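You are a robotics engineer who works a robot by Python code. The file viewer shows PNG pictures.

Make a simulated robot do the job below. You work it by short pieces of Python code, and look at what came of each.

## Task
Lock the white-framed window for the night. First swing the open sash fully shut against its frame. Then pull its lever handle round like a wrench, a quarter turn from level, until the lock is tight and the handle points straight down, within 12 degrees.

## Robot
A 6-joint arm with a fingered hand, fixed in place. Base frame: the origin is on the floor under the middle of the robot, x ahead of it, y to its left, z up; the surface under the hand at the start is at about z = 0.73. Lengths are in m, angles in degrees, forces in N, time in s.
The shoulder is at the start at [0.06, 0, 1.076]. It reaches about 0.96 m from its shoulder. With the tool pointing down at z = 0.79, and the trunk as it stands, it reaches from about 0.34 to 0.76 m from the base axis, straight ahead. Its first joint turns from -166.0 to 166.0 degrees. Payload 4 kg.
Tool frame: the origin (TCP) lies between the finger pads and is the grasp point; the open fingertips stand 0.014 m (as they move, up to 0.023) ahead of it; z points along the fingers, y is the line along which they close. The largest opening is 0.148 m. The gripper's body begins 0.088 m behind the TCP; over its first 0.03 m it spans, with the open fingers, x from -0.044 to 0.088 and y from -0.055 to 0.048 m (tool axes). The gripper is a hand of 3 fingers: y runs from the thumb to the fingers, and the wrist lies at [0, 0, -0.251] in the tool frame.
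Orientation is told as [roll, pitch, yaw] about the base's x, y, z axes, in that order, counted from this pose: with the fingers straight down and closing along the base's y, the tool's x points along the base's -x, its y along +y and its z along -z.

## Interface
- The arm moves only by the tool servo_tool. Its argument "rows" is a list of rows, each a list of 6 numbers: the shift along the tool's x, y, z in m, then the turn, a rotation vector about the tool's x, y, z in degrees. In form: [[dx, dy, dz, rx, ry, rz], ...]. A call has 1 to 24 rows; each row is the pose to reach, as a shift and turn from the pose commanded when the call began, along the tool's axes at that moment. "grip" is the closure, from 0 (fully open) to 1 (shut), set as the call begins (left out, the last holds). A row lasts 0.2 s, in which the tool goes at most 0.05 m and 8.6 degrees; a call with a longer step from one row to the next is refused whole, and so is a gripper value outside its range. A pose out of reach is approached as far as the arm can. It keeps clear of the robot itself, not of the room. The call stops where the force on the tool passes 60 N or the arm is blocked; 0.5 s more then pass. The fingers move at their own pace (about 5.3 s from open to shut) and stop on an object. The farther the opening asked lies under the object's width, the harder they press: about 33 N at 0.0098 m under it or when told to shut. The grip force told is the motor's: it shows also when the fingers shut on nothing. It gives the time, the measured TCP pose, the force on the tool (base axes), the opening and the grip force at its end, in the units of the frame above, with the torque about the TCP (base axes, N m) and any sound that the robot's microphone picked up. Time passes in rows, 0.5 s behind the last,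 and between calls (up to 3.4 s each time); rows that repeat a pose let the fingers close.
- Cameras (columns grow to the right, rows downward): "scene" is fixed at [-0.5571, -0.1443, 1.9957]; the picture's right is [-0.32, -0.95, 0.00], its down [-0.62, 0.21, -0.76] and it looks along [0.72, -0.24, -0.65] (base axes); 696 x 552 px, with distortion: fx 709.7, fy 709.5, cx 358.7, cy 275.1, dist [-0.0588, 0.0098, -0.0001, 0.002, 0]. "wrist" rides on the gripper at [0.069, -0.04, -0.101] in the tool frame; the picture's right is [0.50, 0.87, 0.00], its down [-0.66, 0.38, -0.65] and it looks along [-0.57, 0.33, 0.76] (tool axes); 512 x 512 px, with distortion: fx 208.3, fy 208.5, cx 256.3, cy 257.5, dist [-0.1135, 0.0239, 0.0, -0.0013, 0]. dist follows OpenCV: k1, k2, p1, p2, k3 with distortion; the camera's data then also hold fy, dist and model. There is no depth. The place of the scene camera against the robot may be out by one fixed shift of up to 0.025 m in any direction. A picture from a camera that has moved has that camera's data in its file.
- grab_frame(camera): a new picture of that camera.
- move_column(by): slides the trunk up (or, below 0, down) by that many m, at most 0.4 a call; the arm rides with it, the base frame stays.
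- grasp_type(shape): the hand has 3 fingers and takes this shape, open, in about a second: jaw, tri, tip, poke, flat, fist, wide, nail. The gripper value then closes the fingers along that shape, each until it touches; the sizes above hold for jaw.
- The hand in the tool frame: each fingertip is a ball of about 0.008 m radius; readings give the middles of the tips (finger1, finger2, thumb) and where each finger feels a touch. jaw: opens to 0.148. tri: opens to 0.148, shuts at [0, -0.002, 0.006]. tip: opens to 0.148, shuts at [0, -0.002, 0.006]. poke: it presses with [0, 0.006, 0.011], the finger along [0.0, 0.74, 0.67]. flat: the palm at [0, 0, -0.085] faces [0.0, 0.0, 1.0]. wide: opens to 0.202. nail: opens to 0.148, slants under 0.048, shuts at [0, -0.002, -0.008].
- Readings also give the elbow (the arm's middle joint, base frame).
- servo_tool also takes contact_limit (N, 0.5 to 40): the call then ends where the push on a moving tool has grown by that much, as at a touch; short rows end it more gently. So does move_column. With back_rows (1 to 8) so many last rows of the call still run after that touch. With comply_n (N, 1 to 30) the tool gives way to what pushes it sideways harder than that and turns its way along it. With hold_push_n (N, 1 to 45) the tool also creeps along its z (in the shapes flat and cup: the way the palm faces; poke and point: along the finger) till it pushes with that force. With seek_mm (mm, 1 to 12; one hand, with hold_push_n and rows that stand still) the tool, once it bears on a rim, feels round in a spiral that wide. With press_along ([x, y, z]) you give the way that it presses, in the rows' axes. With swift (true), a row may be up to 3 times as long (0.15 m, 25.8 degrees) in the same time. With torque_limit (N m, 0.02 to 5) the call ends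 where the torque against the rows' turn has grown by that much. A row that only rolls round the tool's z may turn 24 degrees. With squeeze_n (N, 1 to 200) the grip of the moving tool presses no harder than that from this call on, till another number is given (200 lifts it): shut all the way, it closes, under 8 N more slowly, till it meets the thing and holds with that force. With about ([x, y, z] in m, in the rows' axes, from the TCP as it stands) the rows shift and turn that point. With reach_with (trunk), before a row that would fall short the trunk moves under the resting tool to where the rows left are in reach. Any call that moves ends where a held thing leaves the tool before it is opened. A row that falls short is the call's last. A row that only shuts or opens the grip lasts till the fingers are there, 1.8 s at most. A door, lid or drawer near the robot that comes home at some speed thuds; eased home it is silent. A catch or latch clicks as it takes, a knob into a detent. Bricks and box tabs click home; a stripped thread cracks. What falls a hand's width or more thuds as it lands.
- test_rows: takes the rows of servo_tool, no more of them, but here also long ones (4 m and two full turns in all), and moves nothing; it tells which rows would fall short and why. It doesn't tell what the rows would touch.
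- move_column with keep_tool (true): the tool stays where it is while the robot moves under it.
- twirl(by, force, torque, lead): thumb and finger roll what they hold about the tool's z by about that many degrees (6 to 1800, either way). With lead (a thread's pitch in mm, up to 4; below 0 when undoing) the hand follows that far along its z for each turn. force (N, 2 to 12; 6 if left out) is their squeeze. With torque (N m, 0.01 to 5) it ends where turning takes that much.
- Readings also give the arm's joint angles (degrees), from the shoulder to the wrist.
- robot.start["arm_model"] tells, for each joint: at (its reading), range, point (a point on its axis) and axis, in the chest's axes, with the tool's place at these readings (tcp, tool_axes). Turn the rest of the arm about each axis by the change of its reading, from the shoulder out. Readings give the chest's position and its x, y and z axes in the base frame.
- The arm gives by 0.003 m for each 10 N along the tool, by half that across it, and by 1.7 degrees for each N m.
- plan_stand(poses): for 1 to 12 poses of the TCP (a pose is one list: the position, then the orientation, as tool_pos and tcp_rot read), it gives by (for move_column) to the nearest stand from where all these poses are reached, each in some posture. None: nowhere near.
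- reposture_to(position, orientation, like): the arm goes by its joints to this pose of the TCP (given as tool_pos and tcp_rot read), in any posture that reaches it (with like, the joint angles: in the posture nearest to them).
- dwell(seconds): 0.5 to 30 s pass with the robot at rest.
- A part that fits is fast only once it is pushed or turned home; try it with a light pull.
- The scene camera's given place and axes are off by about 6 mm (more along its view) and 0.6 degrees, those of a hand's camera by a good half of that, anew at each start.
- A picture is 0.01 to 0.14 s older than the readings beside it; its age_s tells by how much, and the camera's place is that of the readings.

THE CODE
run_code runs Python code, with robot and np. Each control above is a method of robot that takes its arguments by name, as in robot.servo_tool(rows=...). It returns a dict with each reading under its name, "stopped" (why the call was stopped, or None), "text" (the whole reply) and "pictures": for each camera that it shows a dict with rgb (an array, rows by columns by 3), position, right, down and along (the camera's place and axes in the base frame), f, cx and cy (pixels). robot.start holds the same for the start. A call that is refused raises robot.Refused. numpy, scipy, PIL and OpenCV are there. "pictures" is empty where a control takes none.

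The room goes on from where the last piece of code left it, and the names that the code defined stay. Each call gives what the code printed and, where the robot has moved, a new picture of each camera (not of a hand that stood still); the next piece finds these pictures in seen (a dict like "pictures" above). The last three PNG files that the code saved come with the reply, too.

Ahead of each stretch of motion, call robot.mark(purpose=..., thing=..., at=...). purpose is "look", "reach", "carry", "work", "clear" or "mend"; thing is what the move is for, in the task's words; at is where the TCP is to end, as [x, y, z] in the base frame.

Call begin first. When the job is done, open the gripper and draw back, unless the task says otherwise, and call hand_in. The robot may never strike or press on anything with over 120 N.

Request:
begin()

```text
The code runs in /workdir/runs/start0.
clock: 0.0
tool_pos: [0.3379, -0.2427, 1.3576]
tcp_rot: [0.1, -0.1, 0.0]
contact_force: [-0.2, -0.6, 0.1]
wrist_torque: [0.0, 0.01, 0.0]
gripper_width: 0.1477
grasp_force: 0.0
shape: jaw
fingertips: [[0.0715, 0.0411, 0.0069], [-0.0713, 0.0412, 0.0057], [-0.0004, -0.0827, 0.0055]]
joint angles: [41.4, 8.1, 0.0, 60.3, -58.2, 145.6, 170.4]
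elbow: [0.1284, -0.0623, 1.4618]
trunk travel left (down, up): [-0.507, 0.083]
chest position: [0.0005, -0.0013, 1.075]
chest axes: [[1.0, 0.0004, 0.0001], [-0.0004, 1.0, 0.0], [-0.0001, 0.0, 1.0]]
at 0 s; pictures: scene, wrist
```

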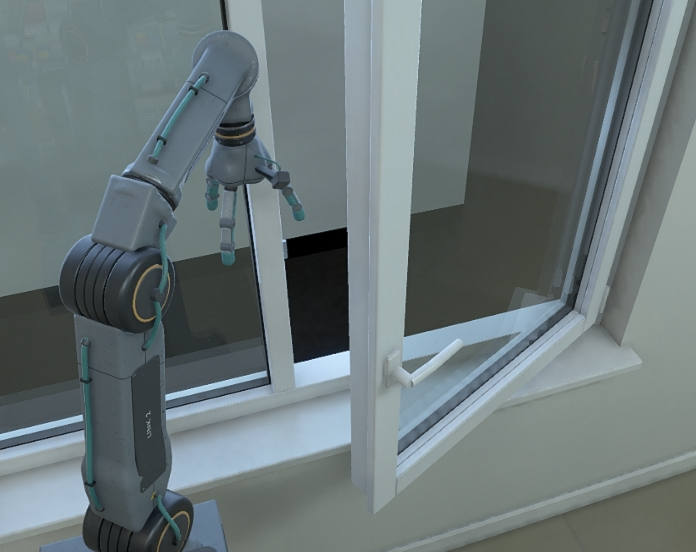

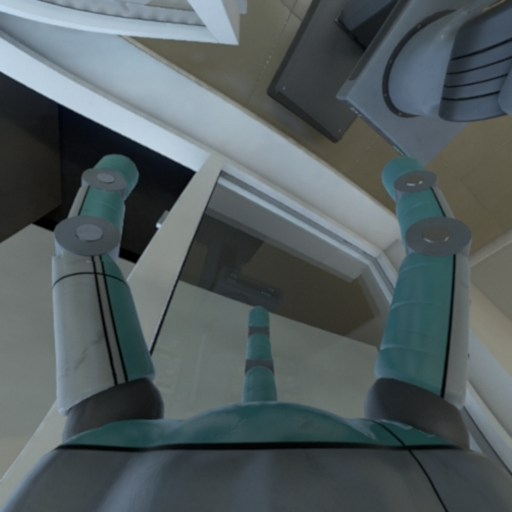

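```python
import numpy as np, cv2
from PIL import Image
s=robot.start
print({k:v for k,v in s.items() if k not in('pictures','text')})
for c,p in s['pictures'].items():
    print(c,{k:v for k,v in p.items() if k!='rgb'})
    im=Image.fromarray(p['rgb']); im.resize((im.width*2,im.height*2),Image.LANCZOS).save(f'{c}0.png')
```

```text
{'stopped': None, 'clock': 0.0, 'tool_pos': [0.3379, -0.2427, 1.3576], 'tcp_rot': [0.1, -0.1, 0.0], 'contact_force': [-0.2, -0.6, 0.1], 'wrist_torque': [0.0, 0.01, 0.0], 'gripper_width': 0.1477, 'grasp_force': 0.0, 'shape': 'jaw', 'fingertips': [[0.0715, 0.0411, 0.0069], [-0.0713, 0.0412, 0.0057], [-0.0004, -0.0827, 0.0055]], 'joint angles': [41.4, 8.1, 0.0, 60.3, -58.2, 145.6, 170.4], 'elbow': [0.1284, -0.0623, 1.4618], 'trunk travel left (down, up)': [-0.507, 0.083], 'chest position': [0.0005, -0.0013, 1.075], 'chest axes': [[1.0, 0.0004, 0.0001], [-0.0004, 1.0, 0.0], [-0.0001, 0.0, 1.0]], 'arm_model': {'at': [41.35, 8.08, 0.0, 60.27, -58.18, 145.56, 170.43], 'range': [[-164.0, 164.0], [-84.0, 118.0], [0.0, 0.0], [2.0, 147.0], [-164.0, 164.0], [-164.0, 164.0], [-172.0, 172.0]], 'point': [[0.0601, 0.0, -0.1655], [0.0601, 0.0, 0.0005], [0.0725, -0.0109, 0.117], [0.1295, -0.061, 0.3834], [0.1887, -0.1131, 0.4552], [0.3366, -0.2433, 0.5335], [0.3367, -0.2434, 0.4635]], 'axis': [[-0.0001, 0.0, -1.0], [0.6607, 0.7507, -0.0001], [0.0, 0.0, 0.0], [0.6607, 0.7507, -0.0001], [0.6977, -0.6141, 0.3689], [0.8543, -0.1438, -0.4994], [0.0009, -0.0001, -1.0]], 'slides': [False, False, False, False, False, False, False], 'tcp': [0.3368, -0.2434, 0.2828], 'tool_axes': [[-1.0, -0.0003, -0.0008], [-0.0003, 1.0, -0.0001], [0.0009, -0.0001, -1.0]]}}
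scene {'position': array([-0.5571, -0.1443,  1.9957]), 'right': array([-0.3154, -0.949 ,  0.    ]), 'down': array([-0.6186,  0.2056, -0.7584]), 'along': array([ 0.7197, -0.2392, -0.6518]), 'f': 709.7, 'cx': 358.7, 'cy': 275.1, 'fy': 709.5, 'dist': array([-0.0588,  0.0098, -0.0001,  0.002 ,  0.    ]), 'model': 'radial', 'age_s': 0.034}
wrist {'position': array([ 0.269 , -0.2823,  1.4575]), 'right': array([-0.5003,  0.8659, -0.0009]), 'down': array([0.6544, 0.3787, 0.6544]), 'along': array([ 0.567 ,  0.3269, -0.7561]), 'f': 208.3, 'cx': 256.3, 'cy': 257.5, 'fy': 208.5, 'dist': array([-0.1135,  0.0239,  0.    , -0.0013,  0.    ]), 'model': 'radial', 'age_s': 0.014}
at 0 s; pictures: scene0.png, wrist0.png
```

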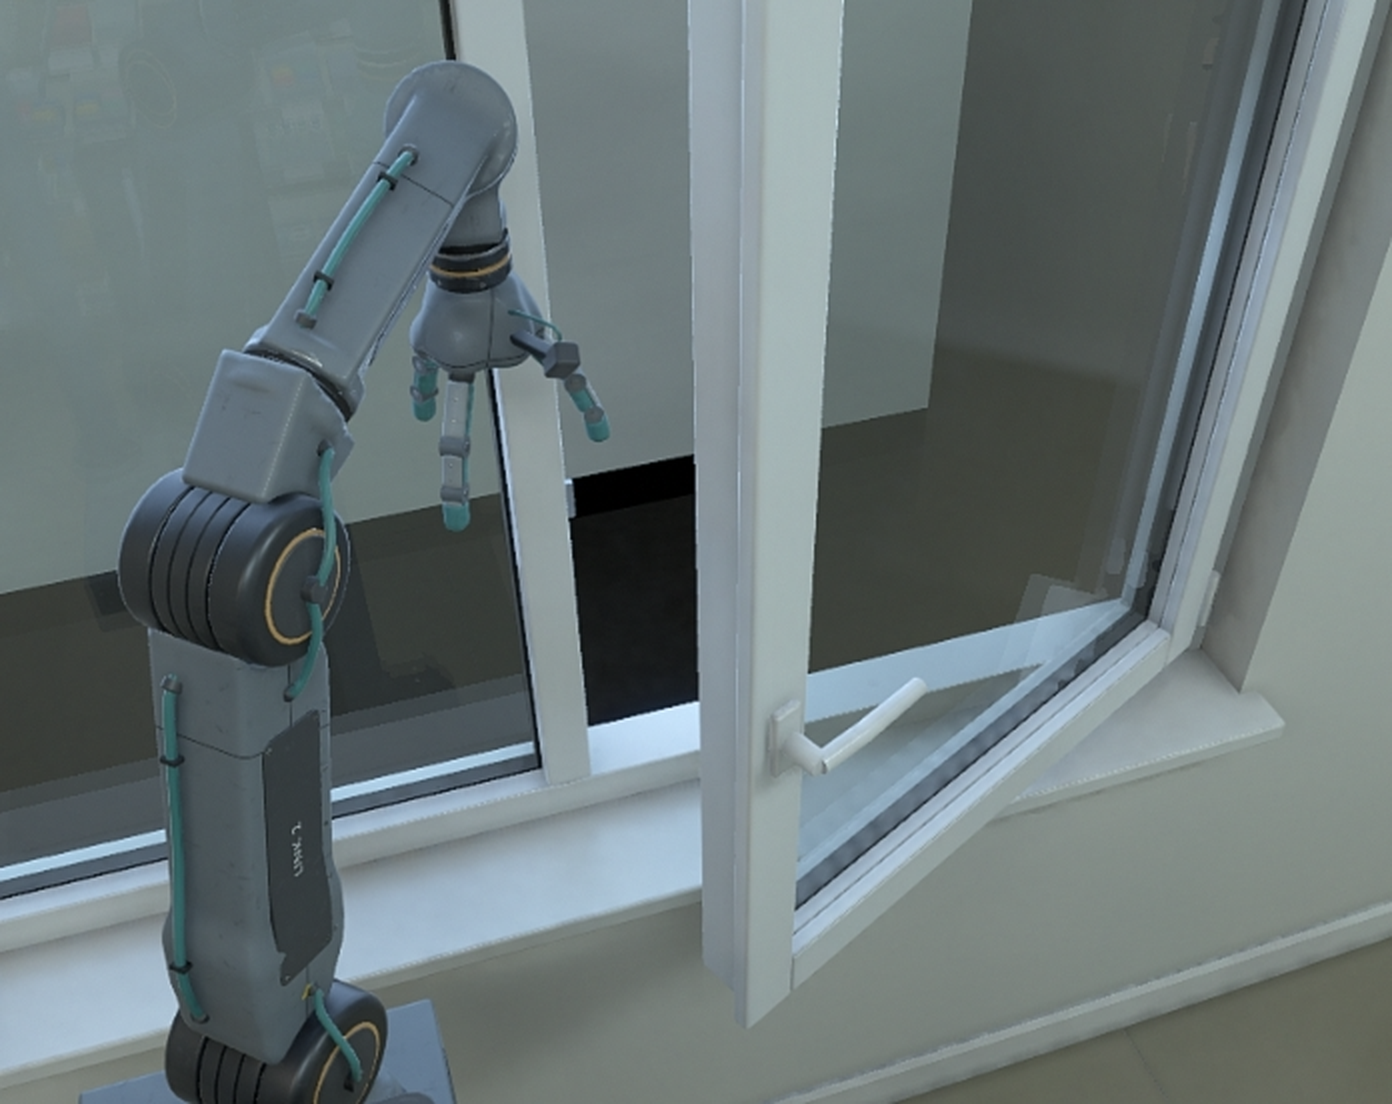

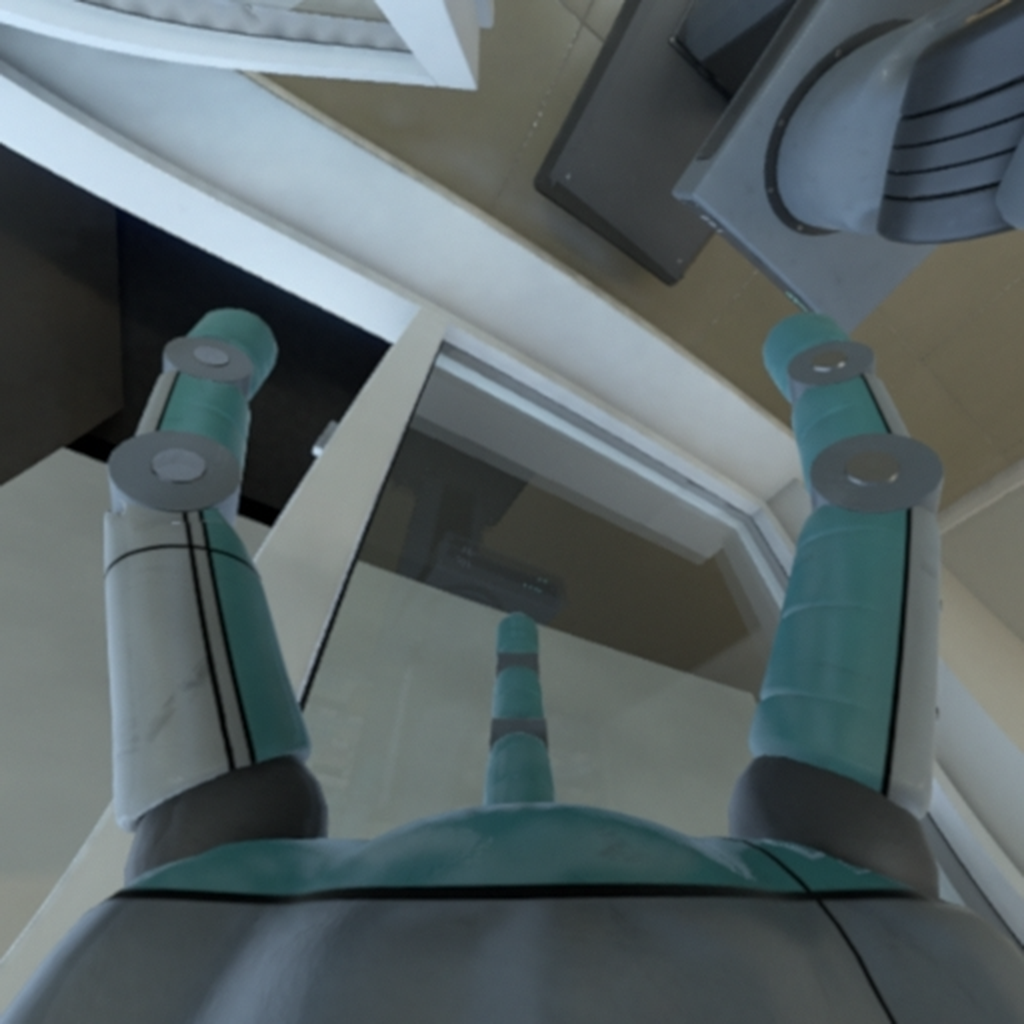

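```python
from scipy.spatial.transform import Rotation as R
def ray(p,u,v):
    K=np.array([[p['f'],0,p['cx']],[0,p.get('fy',p['f']),p['cy']],[0,0,1]])
    x,y=cv2.undistortPointsIter(np.array([[[u,v]]],float),K,np.array(p['dist'],float),None,None,(3,100,1e-9))[0,0]
    d=x*np.array(p['right'])+y*np.array(p['down'])+np.array(p['along'])
    return np.array(p['position']),d/np.linalg.norm(d)
def proj(p,P):
    P=np.atleast_2d(P).astype(float)-np.array(p['position'])
    Q=np.stack([P@p['right'],P@p['down'],P@p['along']],1)
    K=np.array([[p['f'],0,p['cx']],[0,p.get('fy',p['f']),p['cy']],[0,0,1]])
    return cv2.projectPoints(Q,np.zeros(3),np.zeros(3),K,np.array(p['dist'],float))[0][:,0]
def tri(*rs):
    A=np.zeros((3,3));b=np.zeros(3)
    for o,d in rs:
        M=np.eye(3)-np.outer(d,d);A+=M;b+=M@o
    P=np.linalg.solve(A,b)
    return P,[round(float(np.linalg.norm(np.cross(P-o,d))),4) for o,d in rs]
def onpl(r,ax,val):
    o,d=r;return o+d*(val-o[ax])/d[ax]
def crop(p,x0,y0,x1,y1,k,name):
    im=Image.fromarray(p['rgb']).crop((x0,y0,x1,y1)).resize(((x1-x0)*k,(y1-y0)*k),Image.BICUBIC)
    im.save(name)
S=s['pictures']['scene'];W=s['pictures']['wrist']
np.set_printoptions(precision=4,suppress=True)
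h=lambda u,v:((u+.5)/2-.5,(v+.5)/2-.5)
for n,a,b in [('mull R',(590,775),(422,307)),('mull L',(548,785),(450,322)),('sash outer',(704,962),(475,88)),('keeper',(570,482),(318,452))]:
    print(n,tri(ray(S,*h(*a)),ray(W,*h(*b))))
tp=np.array(s['tool_pos'])
for f in s['fingertips']:
    print(proj(S,tp+np.array(f)*[-1,1,-1])*2)
crop(S,330,300,490,530,6,'a.png');crop(S,500,230,660,400,6,'b.png');crop(W,100,0,280,100,6,'c.png')
```

```text
mull R (array([ 0.4856, -0.3306,  0.7593]), [0.0073, 0.0073])
mull L (array([ 0.4832, -0.2817,  0.764 ]), [0.0073, 0.0073])
sash outer (array([ 0.2066, -0.3775,  0.7675]), [0.0057, 0.0057])
keeper (array([ 0.5226, -0.3436,  1.1478]), [0.0077, 0.0077])
[[434.5461 506.0705]]
[[403.9736 398.4281]]
[[575.9503 418.3616]]
at 0 s; pictures: a.png, b.png, c.png
```

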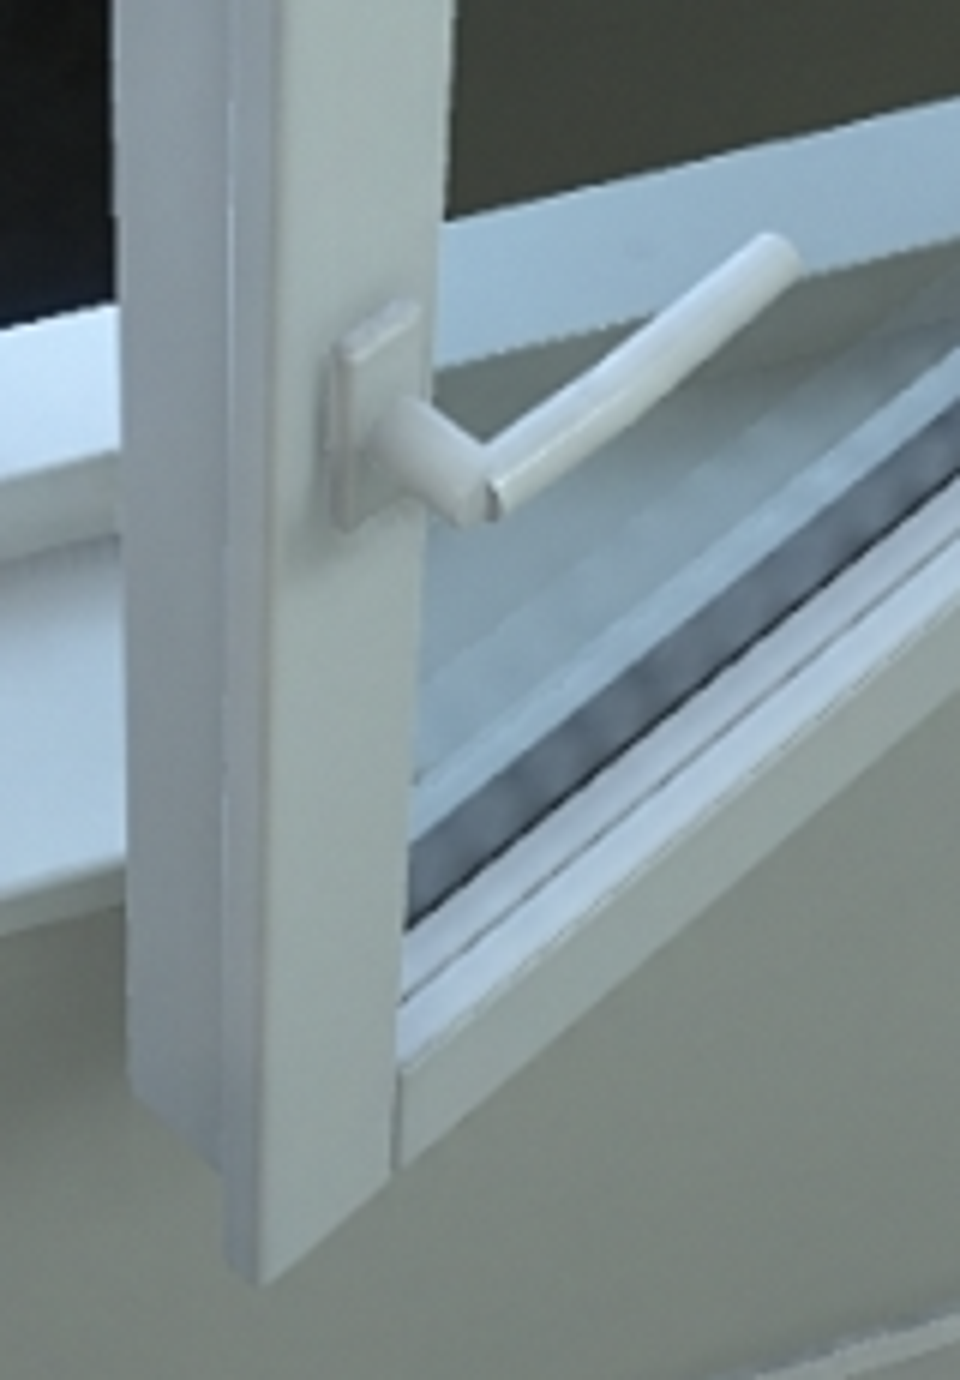

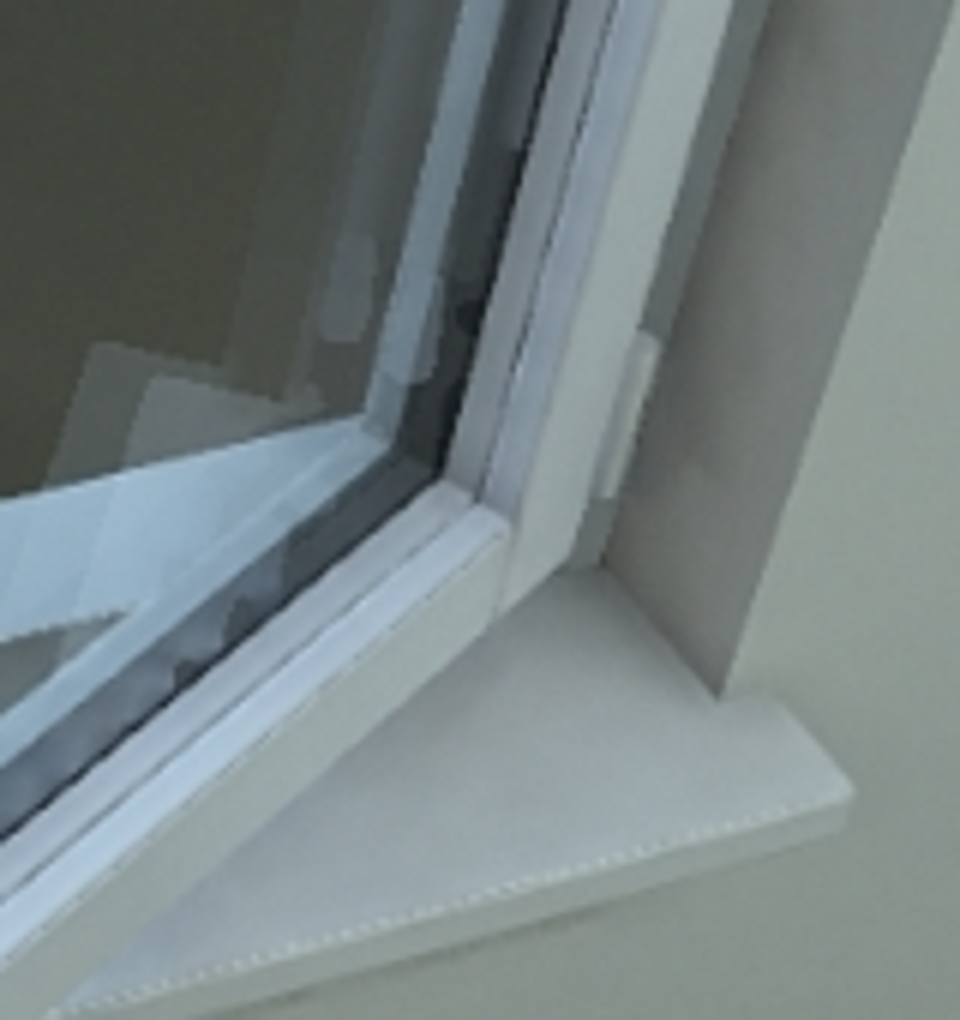

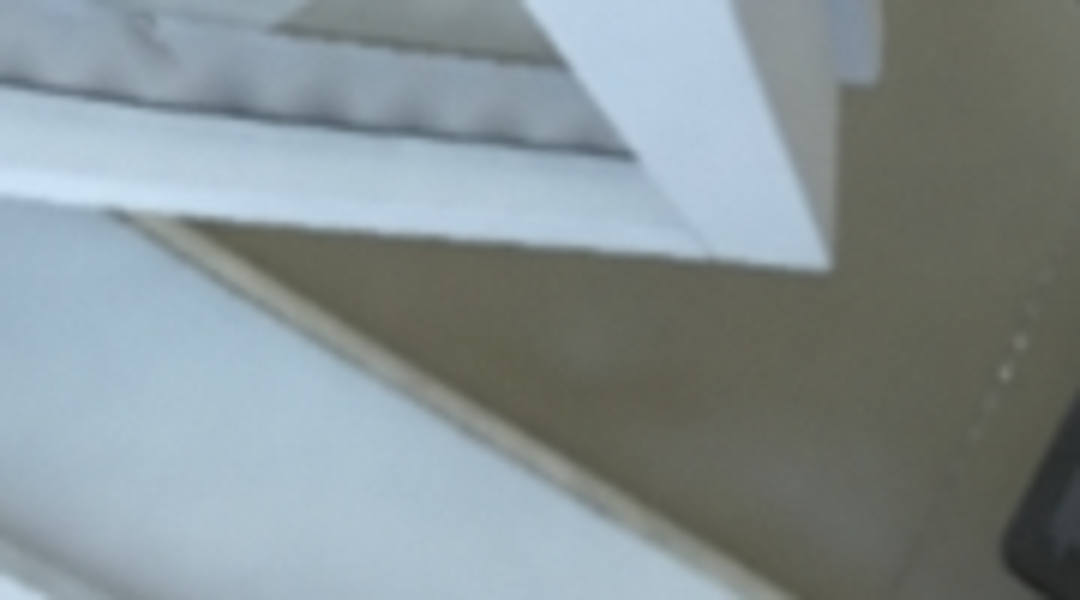

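```python
crop(S,190,150,320,280,8,'a.png');crop(S,240,220,360,420,6,'b.png');crop(W,140,130,260,250,8,'c.png')
```

```text
at 0 s; pictures: a.png, b.png, c.png
```

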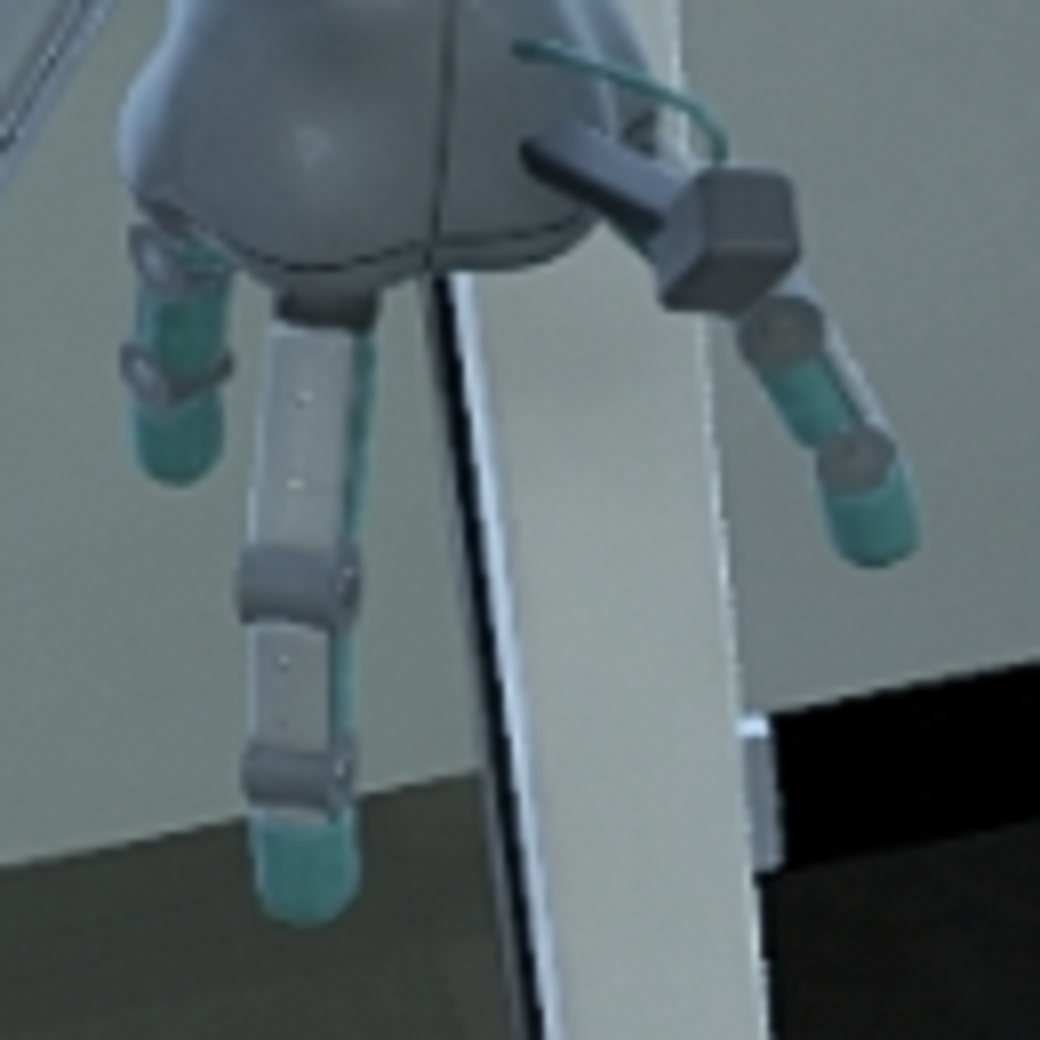

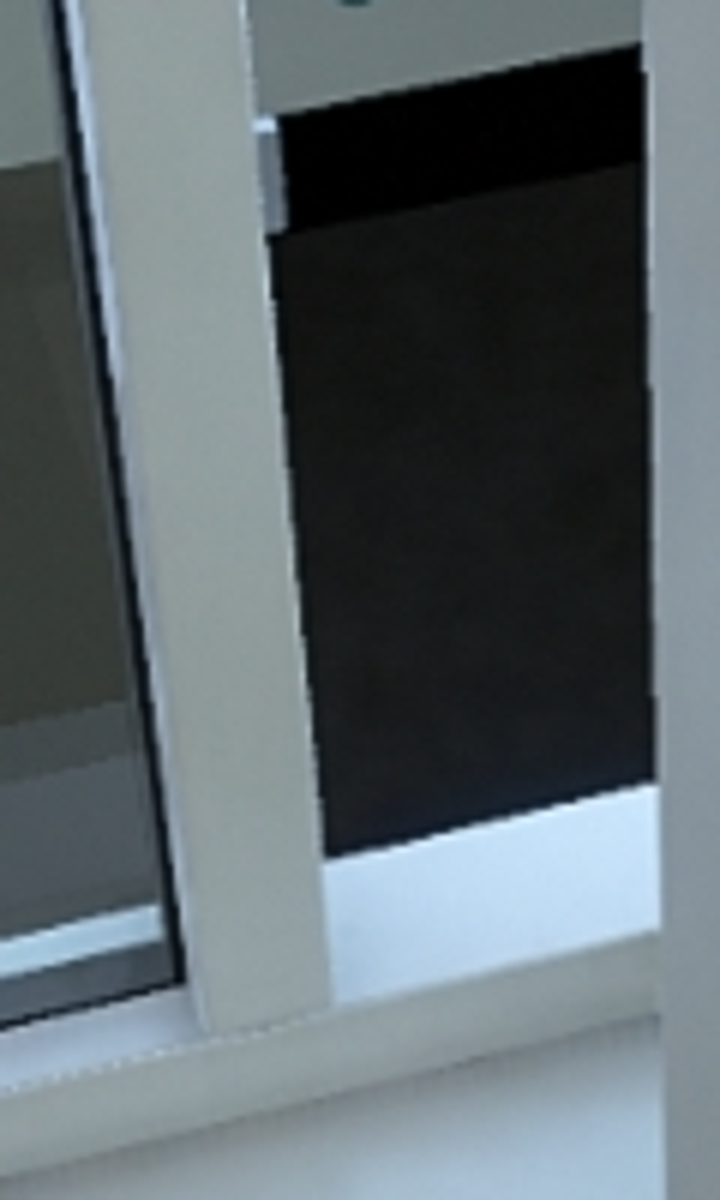

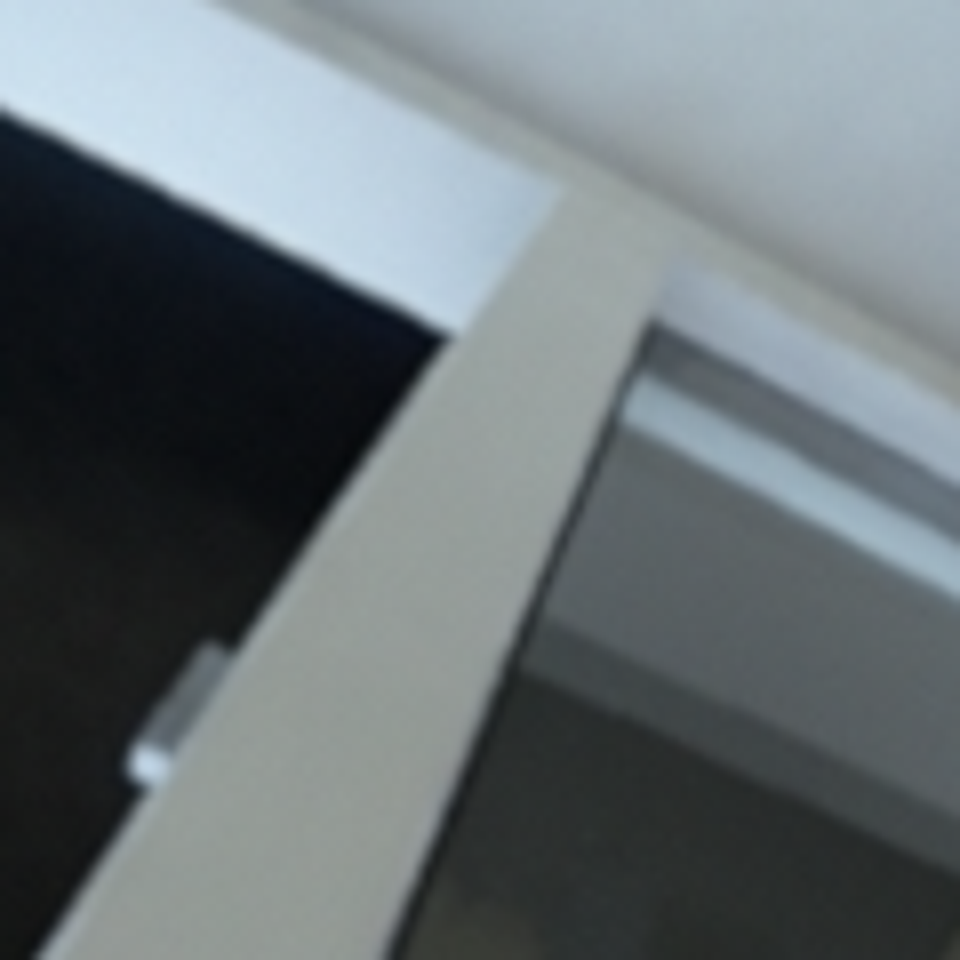

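```python
from scipy.ndimage import map_coordinates, gaussian_filter
from scipy.optimize import least_squares
def edge(p,a,b,n=12,w=3.5,sign=0):
    g=gaussian_filter(p['rgb'].astype(float).mean(2),0.7)
    a=np.array(a,float);b=np.array(b,float);t=(b-a)/np.linalg.norm(b-a);nn=np.array([-t[1],t[0]])
    out=[]
    for k in np.linspace(0,1,n):
        c=a+(b-a)*k; ss=np.arange(-w,w+.01,.1)
        v=0
        for o in(-2,-1,0,1,2):
            q=c+o*t+ss[:,None]*nn
            v=v+map_coordinates(g,[q[:,1],q[:,0]],order=3,mode='nearest')
        d=np.gradient(v); d=np.abs(d) if sign==0 else d*sign
        out.append(c+ss[np.argmax(d)]*nn)
    return np.array(out)
L={}
L['s_outer']=(S,edge(S,(344,5),(349.5,345)),'v')
L['s_inner']=(S,edge(S,(421,5),(404,330)),'v')
L['mullR']=(S,edge(S,(286,262),(294,358)),'v')
L['reveal']=(S,edge(S,(692,126),(622,340)),'v')
L['sill1']=(S,edge(S,(190,494),(345,454),w=2.5),'h')
L['frameout']=(S,edge(S,(297,362),(346,351)),'h')
L['frameout2']=(S,edge(S,(408,336),(550,301)),'h')
L['sashbot']=(S,edge(S,(378,510),(490,416)),'s')
L['w_frameout']=(W,edge(W,(130,138),(192,170),w=3),'h')
L['w_mullR']=(W,edge(W,(193,176),(172,207),w=3),'v')
L['w_sash']=(W,edge(W,(140,37),(214,42),w=3),'s')
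ims={id(S):cv2.resize(S['rgb'],None,fx=2,fy=2,interpolation=cv2.INTER_CUBIC),id(W):cv2.resize(W['rgb'],None,fx=2,fy=2,interpolation=cv2.INTER_CUBIC)}
for k,(p,pts,t) in L.items():
    for q in pts: cv2.circle(ims[id(p)],(int(q[0]*2+1),int(q[1]*2+1)),2,(255,0,0),-1)
    D=np.array([ray(p,*q)[1] for q in pts]); u,sv,vt=np.linalg.svd(D); n=vt[2]
    if t=='v': print(k,'tilt',np.degrees(np.arcsin(n[2])),'res',sv[2]*p['f']/np.sqrt(len(D)))
    else:
        d=np.cross(n,[0,0,1]);print(k,'dir',np.degrees(np.arctan2(d[1],d[0]))%180,'res',sv[2]*p['f']/np.sqrt(len(D)))
Image.fromarray(ims[id(S)]).save('a.png');Image.fromarray(ims[id(W)]).save('b.png')
```

```text
s_outer tilt -0.12617128719941625 res 0.16929611570300518
s_inner tilt -0.11001325447511762 res 0.12720024169611496
mullR tilt -0.0781286246435375 res 0.1396936305963767
reveal tilt 0.23646078817964186 res 0.038374776846472836
sill1 dir 89.99204130987134 res 0.16253187975952454
frameout dir 89.98206374013265 res 0.08193855175154702
frameout2 dir 90.06603773616203 res 0.06420789715497259
sashbot dir 115.01236445340369 res 0.037849442246348564
w_frameout dir 89.82978950209065 res 0.038780268836620176
w_mullR tilt 0.22536056966812343 res 0.03831949370183565
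w_sash dir 114.95138804724276 res 0.045388202567313705
at 0 s; pictures: a.png, b.png
```

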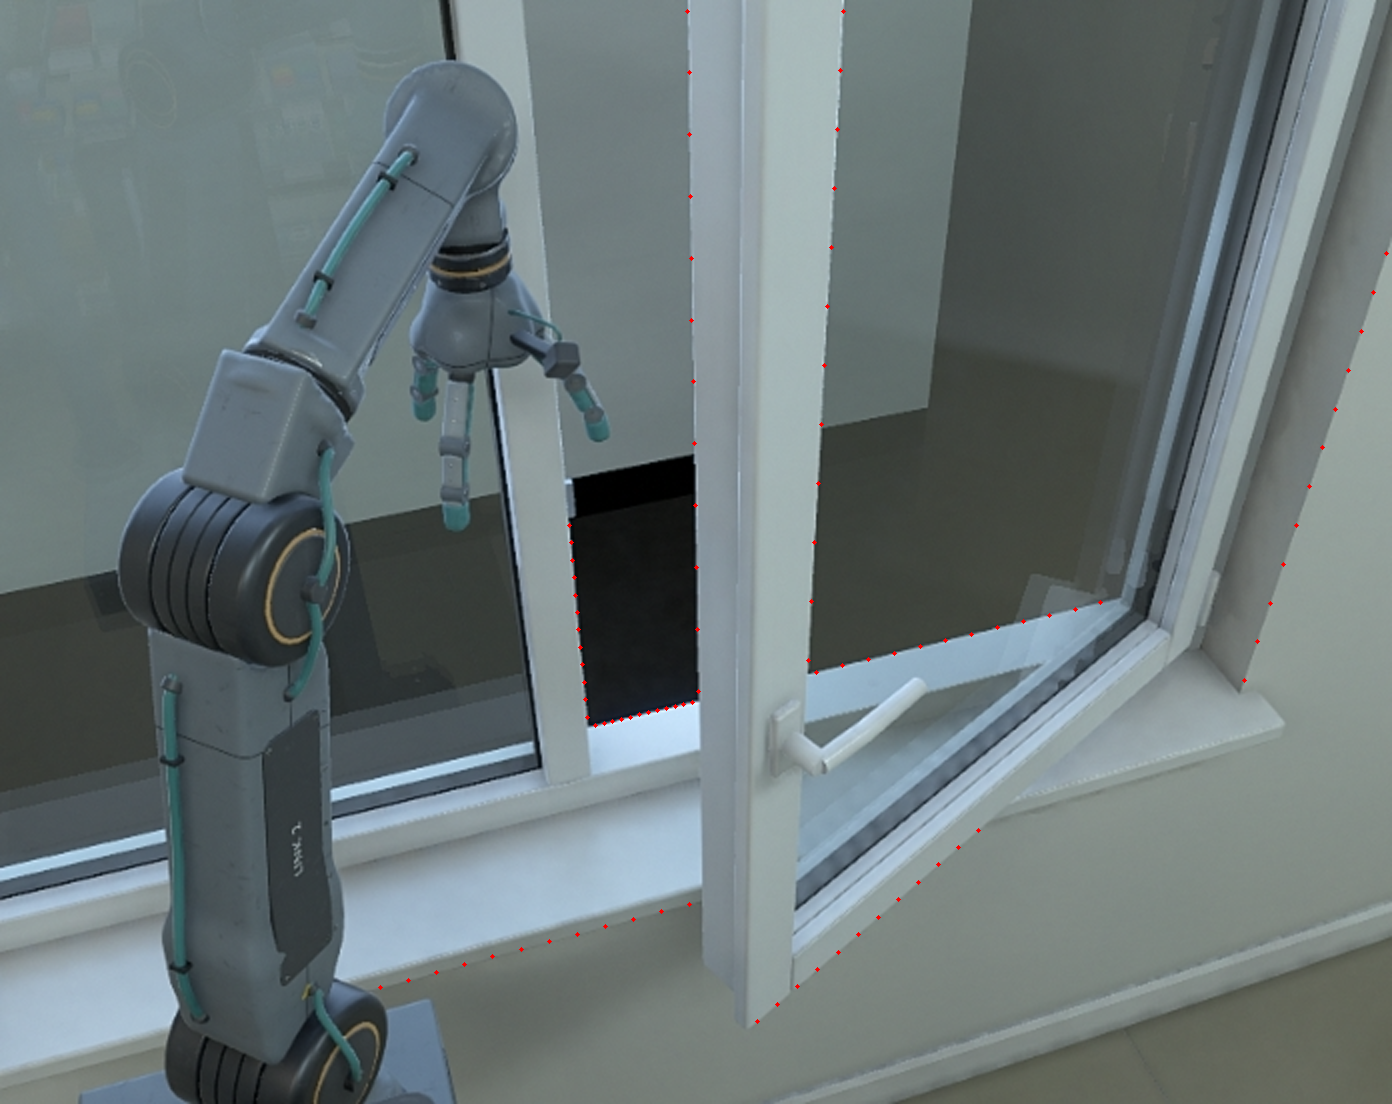

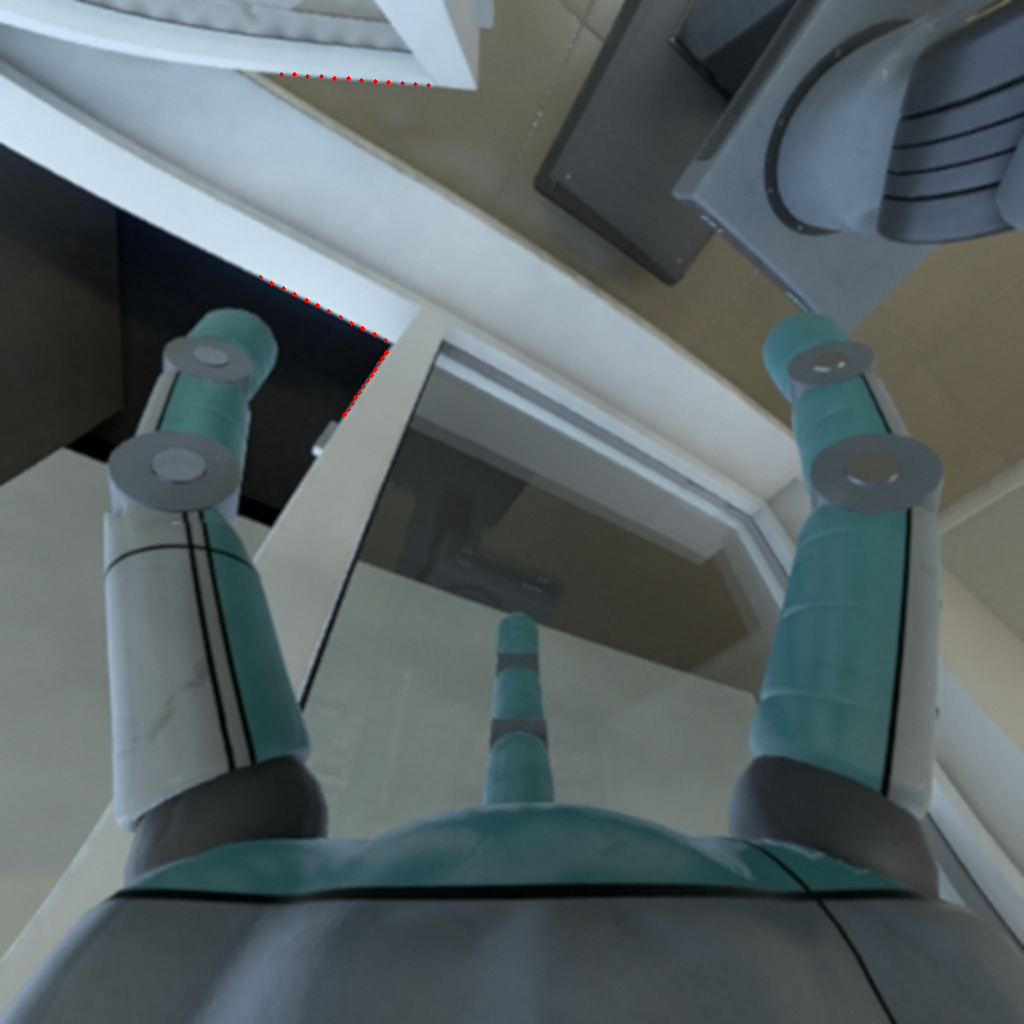

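```python
def adj(p,x):
    q=dict(p);Rm=R.from_rotvec(np.radians(x[3:6])).as_matrix()
    q['position']=np.array(p['position'])+x[:3]
    for k in('right','down','along'):q[k]=Rm@np.array(p[k])
    return q
cp=lambda x0,y0,k,u,v:(x0+(u+.5)/k-.5,y0+(v+.5)/k-.5)
def Rtool(rpy): return R.from_euler('xyz',rpy,degrees=True).as_matrix()@np.diag([-1,1,-1.])
R0=Rtool(s['tcp_rot'])
tips=[tp+R0@np.array(f) for f in s['fingertips']]
tipspx=[cp(190,150,8,305,874),cp(190,150,8,178,441),cp(190,150,8,873,521)]
pairs=[(cp(240,220,6,333,1005),cp(140,130,8,568,188)),(cp(240,220,6,212,1038),cp(140,130,8,678,258)),
       (cp(330,300,6,130,1095),cp(100,0,6,830,270)),(cp(190,150,8,772,733),cp(140,130,8,135,745)),(cp(190,150,8,783,868),cp(140,130,8,210,638)),
       (cp(330,300,6,222,1258),cp(100,0,6,878,83))]
def res(x):
    S2=adj(S,x[:6]);W2=adj(W,x[6:12]);r=[]
    r+=list(x[:3]/.015)+list(x[3:6]/.4)+list(x[6:9]/.003)+list(x[9:12]/.3)
    r+=list(((proj(S2,tips)-tipspx)/.8).ravel())
    for i,(a,b) in enumerate(pairs):
        P=x[13+3*i:16+3*i]
        r+=list((proj(S2,P)[0]-a)/.7)+list((proj(W2,P)[0]-b)/.7)
    for k,(p,pts,t) in L.items():
        q=S2 if p is S else W2
        D=np.array([ray(q,*u)[1] for u in pts[1:]])
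        d={'v':[0,0,1],'h':[0,1,0],'s':[np.cos(np.radians(x[12])),np.sin(np.radians(x[12])),0]}[t]
        n=np.cross(D.mean(0),d);n/=np.linalg.norm(n);r+=list(D@n*p['f']/.3)
    r.append((x[15]-x[18])/.001)
    r+=list((x[22:24]-x[25:27])/.001)
    return np.array(r)
x0=np.r_[np.zeros(12),115,np.concatenate([tri(ray(S,*a),ray(W,*b))[0] for a,b in pairs])]
o=least_squares(res,x0,x_scale='jac');x=o.x
sd=np.sqrt(np.diag(np.linalg.inv(o.jac.T@o.jac)))
print(o.cost,x[:13],sd[:13]);print(x[13:].reshape(-1,3));print(sd[13:].reshape(-1,3))
xs=x[:6].copy();S2=adj(S,xs);W2=adj(W,x[6:12])
zb=x[-1]
A=onpl(ray(S2,*cp(330,300,6,260,1287)),2,zb);B=onpl(ray(S2,*cp(500,230,6,568,560)),2,zb)
print('face corners',A,B,np.linalg.norm(A-B))
for n,q in [('sill corner',(853,790)),('reveal',(722,697)),('reveal/frame',(603,562))]: print(n,onpl(ray(S2,*cp(500,230,6,*q)),2,.73))
```

```text
10.019986882885359 [  0.0094   0.012    0.0014   0.0433  -0.2492   0.0372  -0.0004   0.0009
  -0.0009   0.0483   0.047    0.1122 115.0635] [0.0073 0.0023 0.006  0.0635 0.1331 0.1048 0.0029 0.0016 0.0028 0.1492
 0.2891 0.177  0.1475]
[[ 0.4767 -0.3209  0.7905]
 [ 0.4776 -0.2742  0.7904]
 [ 0.2088 -0.3653  0.788 ]
 [ 0.4778 -0.3298  1.1969]
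 [ 0.4778 -0.3297  1.1563]
 [ 0.1501 -0.3765  0.7749]]
[[0.008  0.0022 0.0113]
 [0.008  0.0018 0.0113]
 [0.0041 0.0022 0.0091]
 [0.0108 0.0025 0.0088]
 [0.0107 0.0025 0.0097]
 [0.0038 0.0023 0.009 ]]
face corners [ 0.1365 -0.3849  0.7749] [ 0.4564 -1.0751  0.7749] 0.7607522209324524
sill corner [ 0.3406 -1.1464  0.73  ]
reveal [ 0.4025 -1.1258  0.73  ]
reveal/frame [ 0.4874 -1.1233  0.73  ]
at 0 s; pictures: none, as the robot has not moved
```

```python
th=np.radians(25.06);u=np.array([-np.sin(th),np.cos(th),0]);n=np.array([np.cos(th),np.sin(th),0])
def onplane(r,P,n):
    o,d=r;return o+d*((P-o)@n)/(d@n)
def loc(P):return np.array([(P-A)@u,(P-A)@n,P[2]])
for nm,q,offs in [('plate TL base',(330,352),[0]),('plate BL base',(328,515),[0]),('plate TL',(350,362),[.008,.012]),('plate TR',(421,312),[.008,.012]),('plate BL',(346,533),[.008,.012]),('stile R',(398,1168),[0]),
   ('neck base',(400,432),[.012]),('neck end',(478,490),[.04,.05,.06]),('lever root',(492,497),[.04,.05,.06,.07]),('lever tip',(783,255),[.04,.05,.06,.07]),('lever mid',(630,385),[.04,.05,.06,.07])]:
    for of in offs:
        P=onplane(ray(S2,*cp(330,300,6,*q)),A-n*of,n);print(nm,of,P,loc(P))
for q in[(648,340),(605,495)]:
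    for of in(0,-.01,.01):
        P=onplane(ray(S2,*cp(500,230,6,*q)),A-n*of,n);print('hinge',P,loc(P))
crop(S,375,325,475,405,12,'a.png')
```

```text
plate TL base 0 [ 0.1444 -0.4017  1.1976] [-0.0186 -0.      1.1976]
plate BL base 0 [ 0.1449 -0.4028  1.1336] [-0.0198 -0.      1.1336]
plate TL 0.008 [ 0.1367 -0.4042  1.2009] [-0.0177 -0.008   1.2009]
plate TL 0.012 [ 0.1313 -0.4021  1.2072] [-0.0134 -0.012   1.2072]
plate TR 0.008 [ 0.1477 -0.4276  1.2004] [-0.0435 -0.008   1.2004]
plate TR 0.012 [ 0.1422 -0.4253  1.2067] [-0.039  -0.012   1.2067]
plate BL 0.008 [ 0.1371 -0.405   1.1342] [-0.0185 -0.008   1.1342]
plate BL 0.012 [ 0.1317 -0.4029  1.141 ] [-0.0142 -0.012   1.141 ]
stile R 0 [ 0.1631 -0.4418  0.7751] [-0.0628 -0.      0.7751]
neck base 0.012 [ 0.1397 -0.4201  1.1657] [-0.0333 -0.012   1.1657]
neck end 0.04 [ 0.1143 -0.4318  1.1664] [-0.0331 -0.04    1.1664]
neck end 0.05 [ 0.1003 -0.4255  1.1839] [-0.0215 -0.05    1.1839]
neck end 0.06 [ 0.0863 -0.4191  1.2015] [-0.0098 -0.06    1.2015]
lever root 0.04 [ 0.1167 -0.437   1.1591] [-0.0388 -0.04    1.1591]
lever root 0.05 [ 0.1027 -0.4305  1.1769] [-0.027  -0.05    1.1769]
lever root 0.06 [ 0.0886 -0.4241  1.1946] [-0.0152 -0.06    1.1946]
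lever root 0.07 [ 0.0746 -0.4177  1.2123] [-0.0035 -0.07    1.2123]
lever tip 0.04 [ 0.1649 -0.5401  1.1676] [-0.1527 -0.04    1.1676]
lever tip 0.05 [ 0.1499 -0.5315  1.1851] [-0.1385 -0.05    1.1851]
lever tip 0.06 [ 0.1348 -0.5229  1.2027] [-0.1243 -0.06    1.2027]
lever tip 0.07 [ 0.1197 -0.5143  1.2202] [-0.1101 -0.07    1.2202]
lever mid 0.04 [ 0.1391 -0.4848  1.1619] [-0.0916 -0.04    1.1619]
lever mid 0.05 [ 0.1245 -0.4773  1.1796] [-0.0787 -0.05    1.1796]
lever mid 0.06 [ 0.11   -0.4699  1.1972] [-0.0658 -0.06    1.1972]
lever mid 0.07 [ 0.0955 -0.4624  1.2149] [-0.0529 -0.07    1.2149]
hinge [ 0.4676 -1.0929  0.8813] [-0.7816  0.      0.8813]
hinge [ 0.4874 -1.1116  0.8595] [-0.807   0.01    0.8595]
hinge [ 0.4478 -1.0742  0.903 ] [-0.7563 -0.01    0.903 ]
hinge [ 0.4691 -1.0961  0.794 ] [-0.7852 -0.      0.794 ]
hinge [ 0.4889 -1.1149  0.7705] [-0.8106  0.01    0.7705]
hinge [ 0.4493 -1.0774  0.8174] [-0.7598 -0.01    0.8174]
at 0 s; pictures: a.png
```

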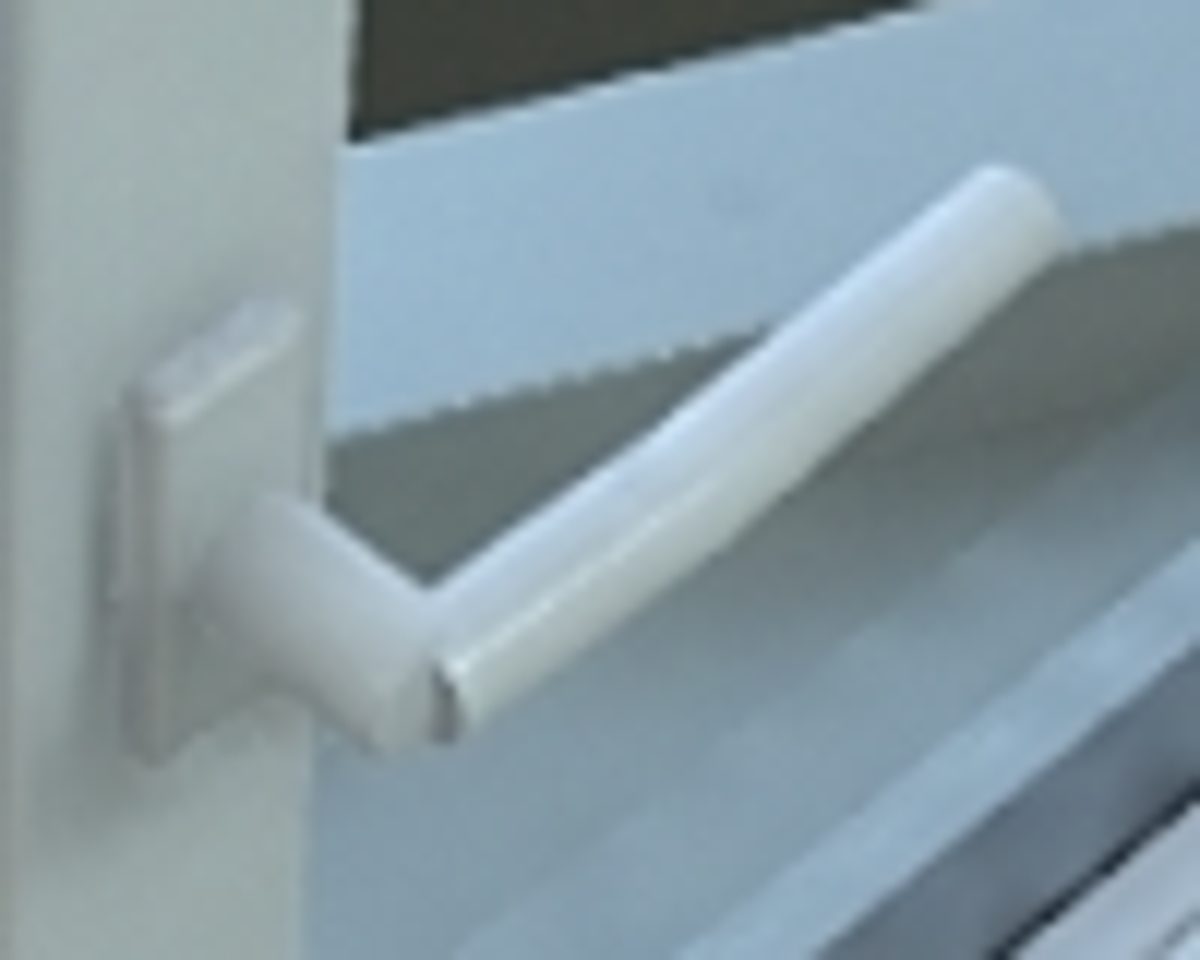

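```python
am=s['arm_model'];q0=np.array(am['at']);PT=np.array(am['point']);AX=np.array(am['axis']);RG=np.array(am['range'])
T0=np.array(am['tool_axes']).T
chest=np.array(s['chest position'])
def fk(q,dz=0):
    Rm=np.eye(3);t=np.zeros(3);pts=[]
    for i in range(7):
        pts.append(Rm@PT[i]+t)
        if i==2: continue
        Ri=R.from_rotvec(AX[i]/np.linalg.norm(AX[i])*np.radians(q[i]-q0[i])).as_matrix()
        t=t+Rm@(PT[i]-Ri@PT[i]);Rm=Rm@Ri
    c=chest+[0,0,dz]
    return Rm@am['tcp']+t+c,Rm@T0,np.array(pts)+c
idx=[0,1,3,4,5,6]
def ik(P,Rm,q,dz=0):
    def f(v):
        qq=np.zeros(7);qq[idx]=v;p,r,_=fk(qq,dz)
        return np.r_[p-P,.3*R.from_matrix(r@Rm.T).as_rotvec()]
    o=least_squares(f,np.array(q)[idx],method='lm');qq=np.zeros(7);qq[idx]=o.x
    return qq,np.sqrt(2*o.cost)
H=np.array([.461,-1.085,0]);Lp=np.linalg.norm((A-H)[:2])-.032;zh=1.166
print(Lp)
def gpose(thd,phi,opt,r=.085,off=.04,back=0):
    Rz=R.from_euler('z',thd,degrees=True).as_matrix();Rx=R.from_euler('x',phi,degrees=True).as_matrix()
    Rt=np.array([[0,1,0],[0,0,1],[1,0,0.]]).T if opt==1 else np.array([[0,-1,0],[0,0,-1],[1,0,0.]]).T
    P=H+Rz@(np.array([-off-back,Lp,zh])+Rx@np.array([0,-r,0]))
    return P,Rz@Rx@Rt
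np.set_printoptions(precision=3,suppress=True,linewidth=150)
for opt in(1,2):
  for seed in([100,40,0,90,-90,90,0],[100,40,0,90,90,-90,0]):
    q=np.array(seed,float);print('opt',opt)
    for k,(t_,ph,bk) in enumerate([(25,0,.09),(25,0,0),(12,0,0),(0,0,0),(0,45,0),(0,90,0)]):
        q,e=ik(*gpose(t_,ph,opt,back=bk),q)
        if k==0:q=(q+180)%360-180
        print(t_,ph,q.round(0),round(e,4),fk(q)[2][3])
```

```text
0.7396753703248405
opt 1
25 0 [109.  55.   0.  60. -21. 180. 148.] 0.056 [-0.051 -0.325  1.27 ]
25 0 [103.  51.   0.  69. -21. 180. 144.] 0.013 [-0.013 -0.323  1.291]
12 0 [   92.    37.     0.   100. -1764.  1924. -1621.] 0.0 [ 0.05  -0.265  1.368]
0 0 [   76.    30.     0.   114. -1728.  1898. -1615.] 0.0 [ 0.117 -0.223  1.396]
0 45 [   75.    35.     0.   121. -1727.  1901. -1583.] 0.0 [ 0.128 -0.249  1.375]
0 90 [   72.    35.     0.   132. -1725.  1904. -1550.] 0.0 [ 0.138 -0.243  1.376]
opt 1
25 0 [ 109.   99.    0.  -36.   23.  180. -145.] 0.0514 [-0.065 -0.362  0.979]
25 0 [ 103.  101.    0.  -43.  382. -180.  218.] 0.008 [-0.024 -0.37   0.966]
12 0 [ 92. 112.   0. -76.  60. 122. -78.] 0.0 [ 0.047 -0.35   0.893]
0 0 [ 76. 116.   0. -89.  46. 101. -57.] 0.0 [ 0.144 -0.327  0.87 ]
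0 45 [ 75. 126.   0. -96.  46.  99. -14.] 0.0 [ 0.138 -0.288  0.816]
0 90 [  72.  133.    0. -108.   43.   99.   36.] 0.0 [ 0.141 -0.252  0.782]
opt 2
25 0 [109.  55.   0.  61. -21. 180. -32.] 0.056 [-0.051 -0.325  1.27 ]
25 0 [103.  51.   0.  69. -21. 180. -36.] 0.0131 [-0.013 -0.322  1.291]
12 0 [ 92.  37.   0. 100. -57. 236. -95.] 0.0 [ 0.05  -0.265  1.368]
0 0 [  76.   30.    0.  114.  -48.  262. -115.] 0.0 [ 0.117 -0.223  1.396]
0 45 [ 75.  35.   0. 121. -45. 259. -80.] 0.0 [ 0.128 -0.249  1.375]
0 90 [ 72.  35.   0. 132. -40. 256. -45.] 0.0 [ 0.138 -0.244  1.376]
opt 2
25 0 [109.  55.   0.  61. -21. 180. -32.] 0.056 [-0.051 -0.325  1.27 ]
25 0 [103.  51.   0.  69. -21. 180. -36.] 0.0131 [-0.013 -0.322  1.291]
12 0 [ 92.  37.   0. 100. -57. 236. -95.] 0.0 [ 0.05  -0.265  1.368]
0 0 [  76.   30.    0.  114.  -48.  262. -115.] 0.0 [ 0.117 -0.223  1.396]
0 45 [ 75.  35.   0. 121. -45. 259. -80.] 0.0 [ 0.128 -0.249  1.375]
0 90 [ 72.  35.   0. 132. -40. 256. -45.] 0.0 [ 0.138 -0.244  1.376]
at 0 s; pictures: none, as the robot has not moved
```

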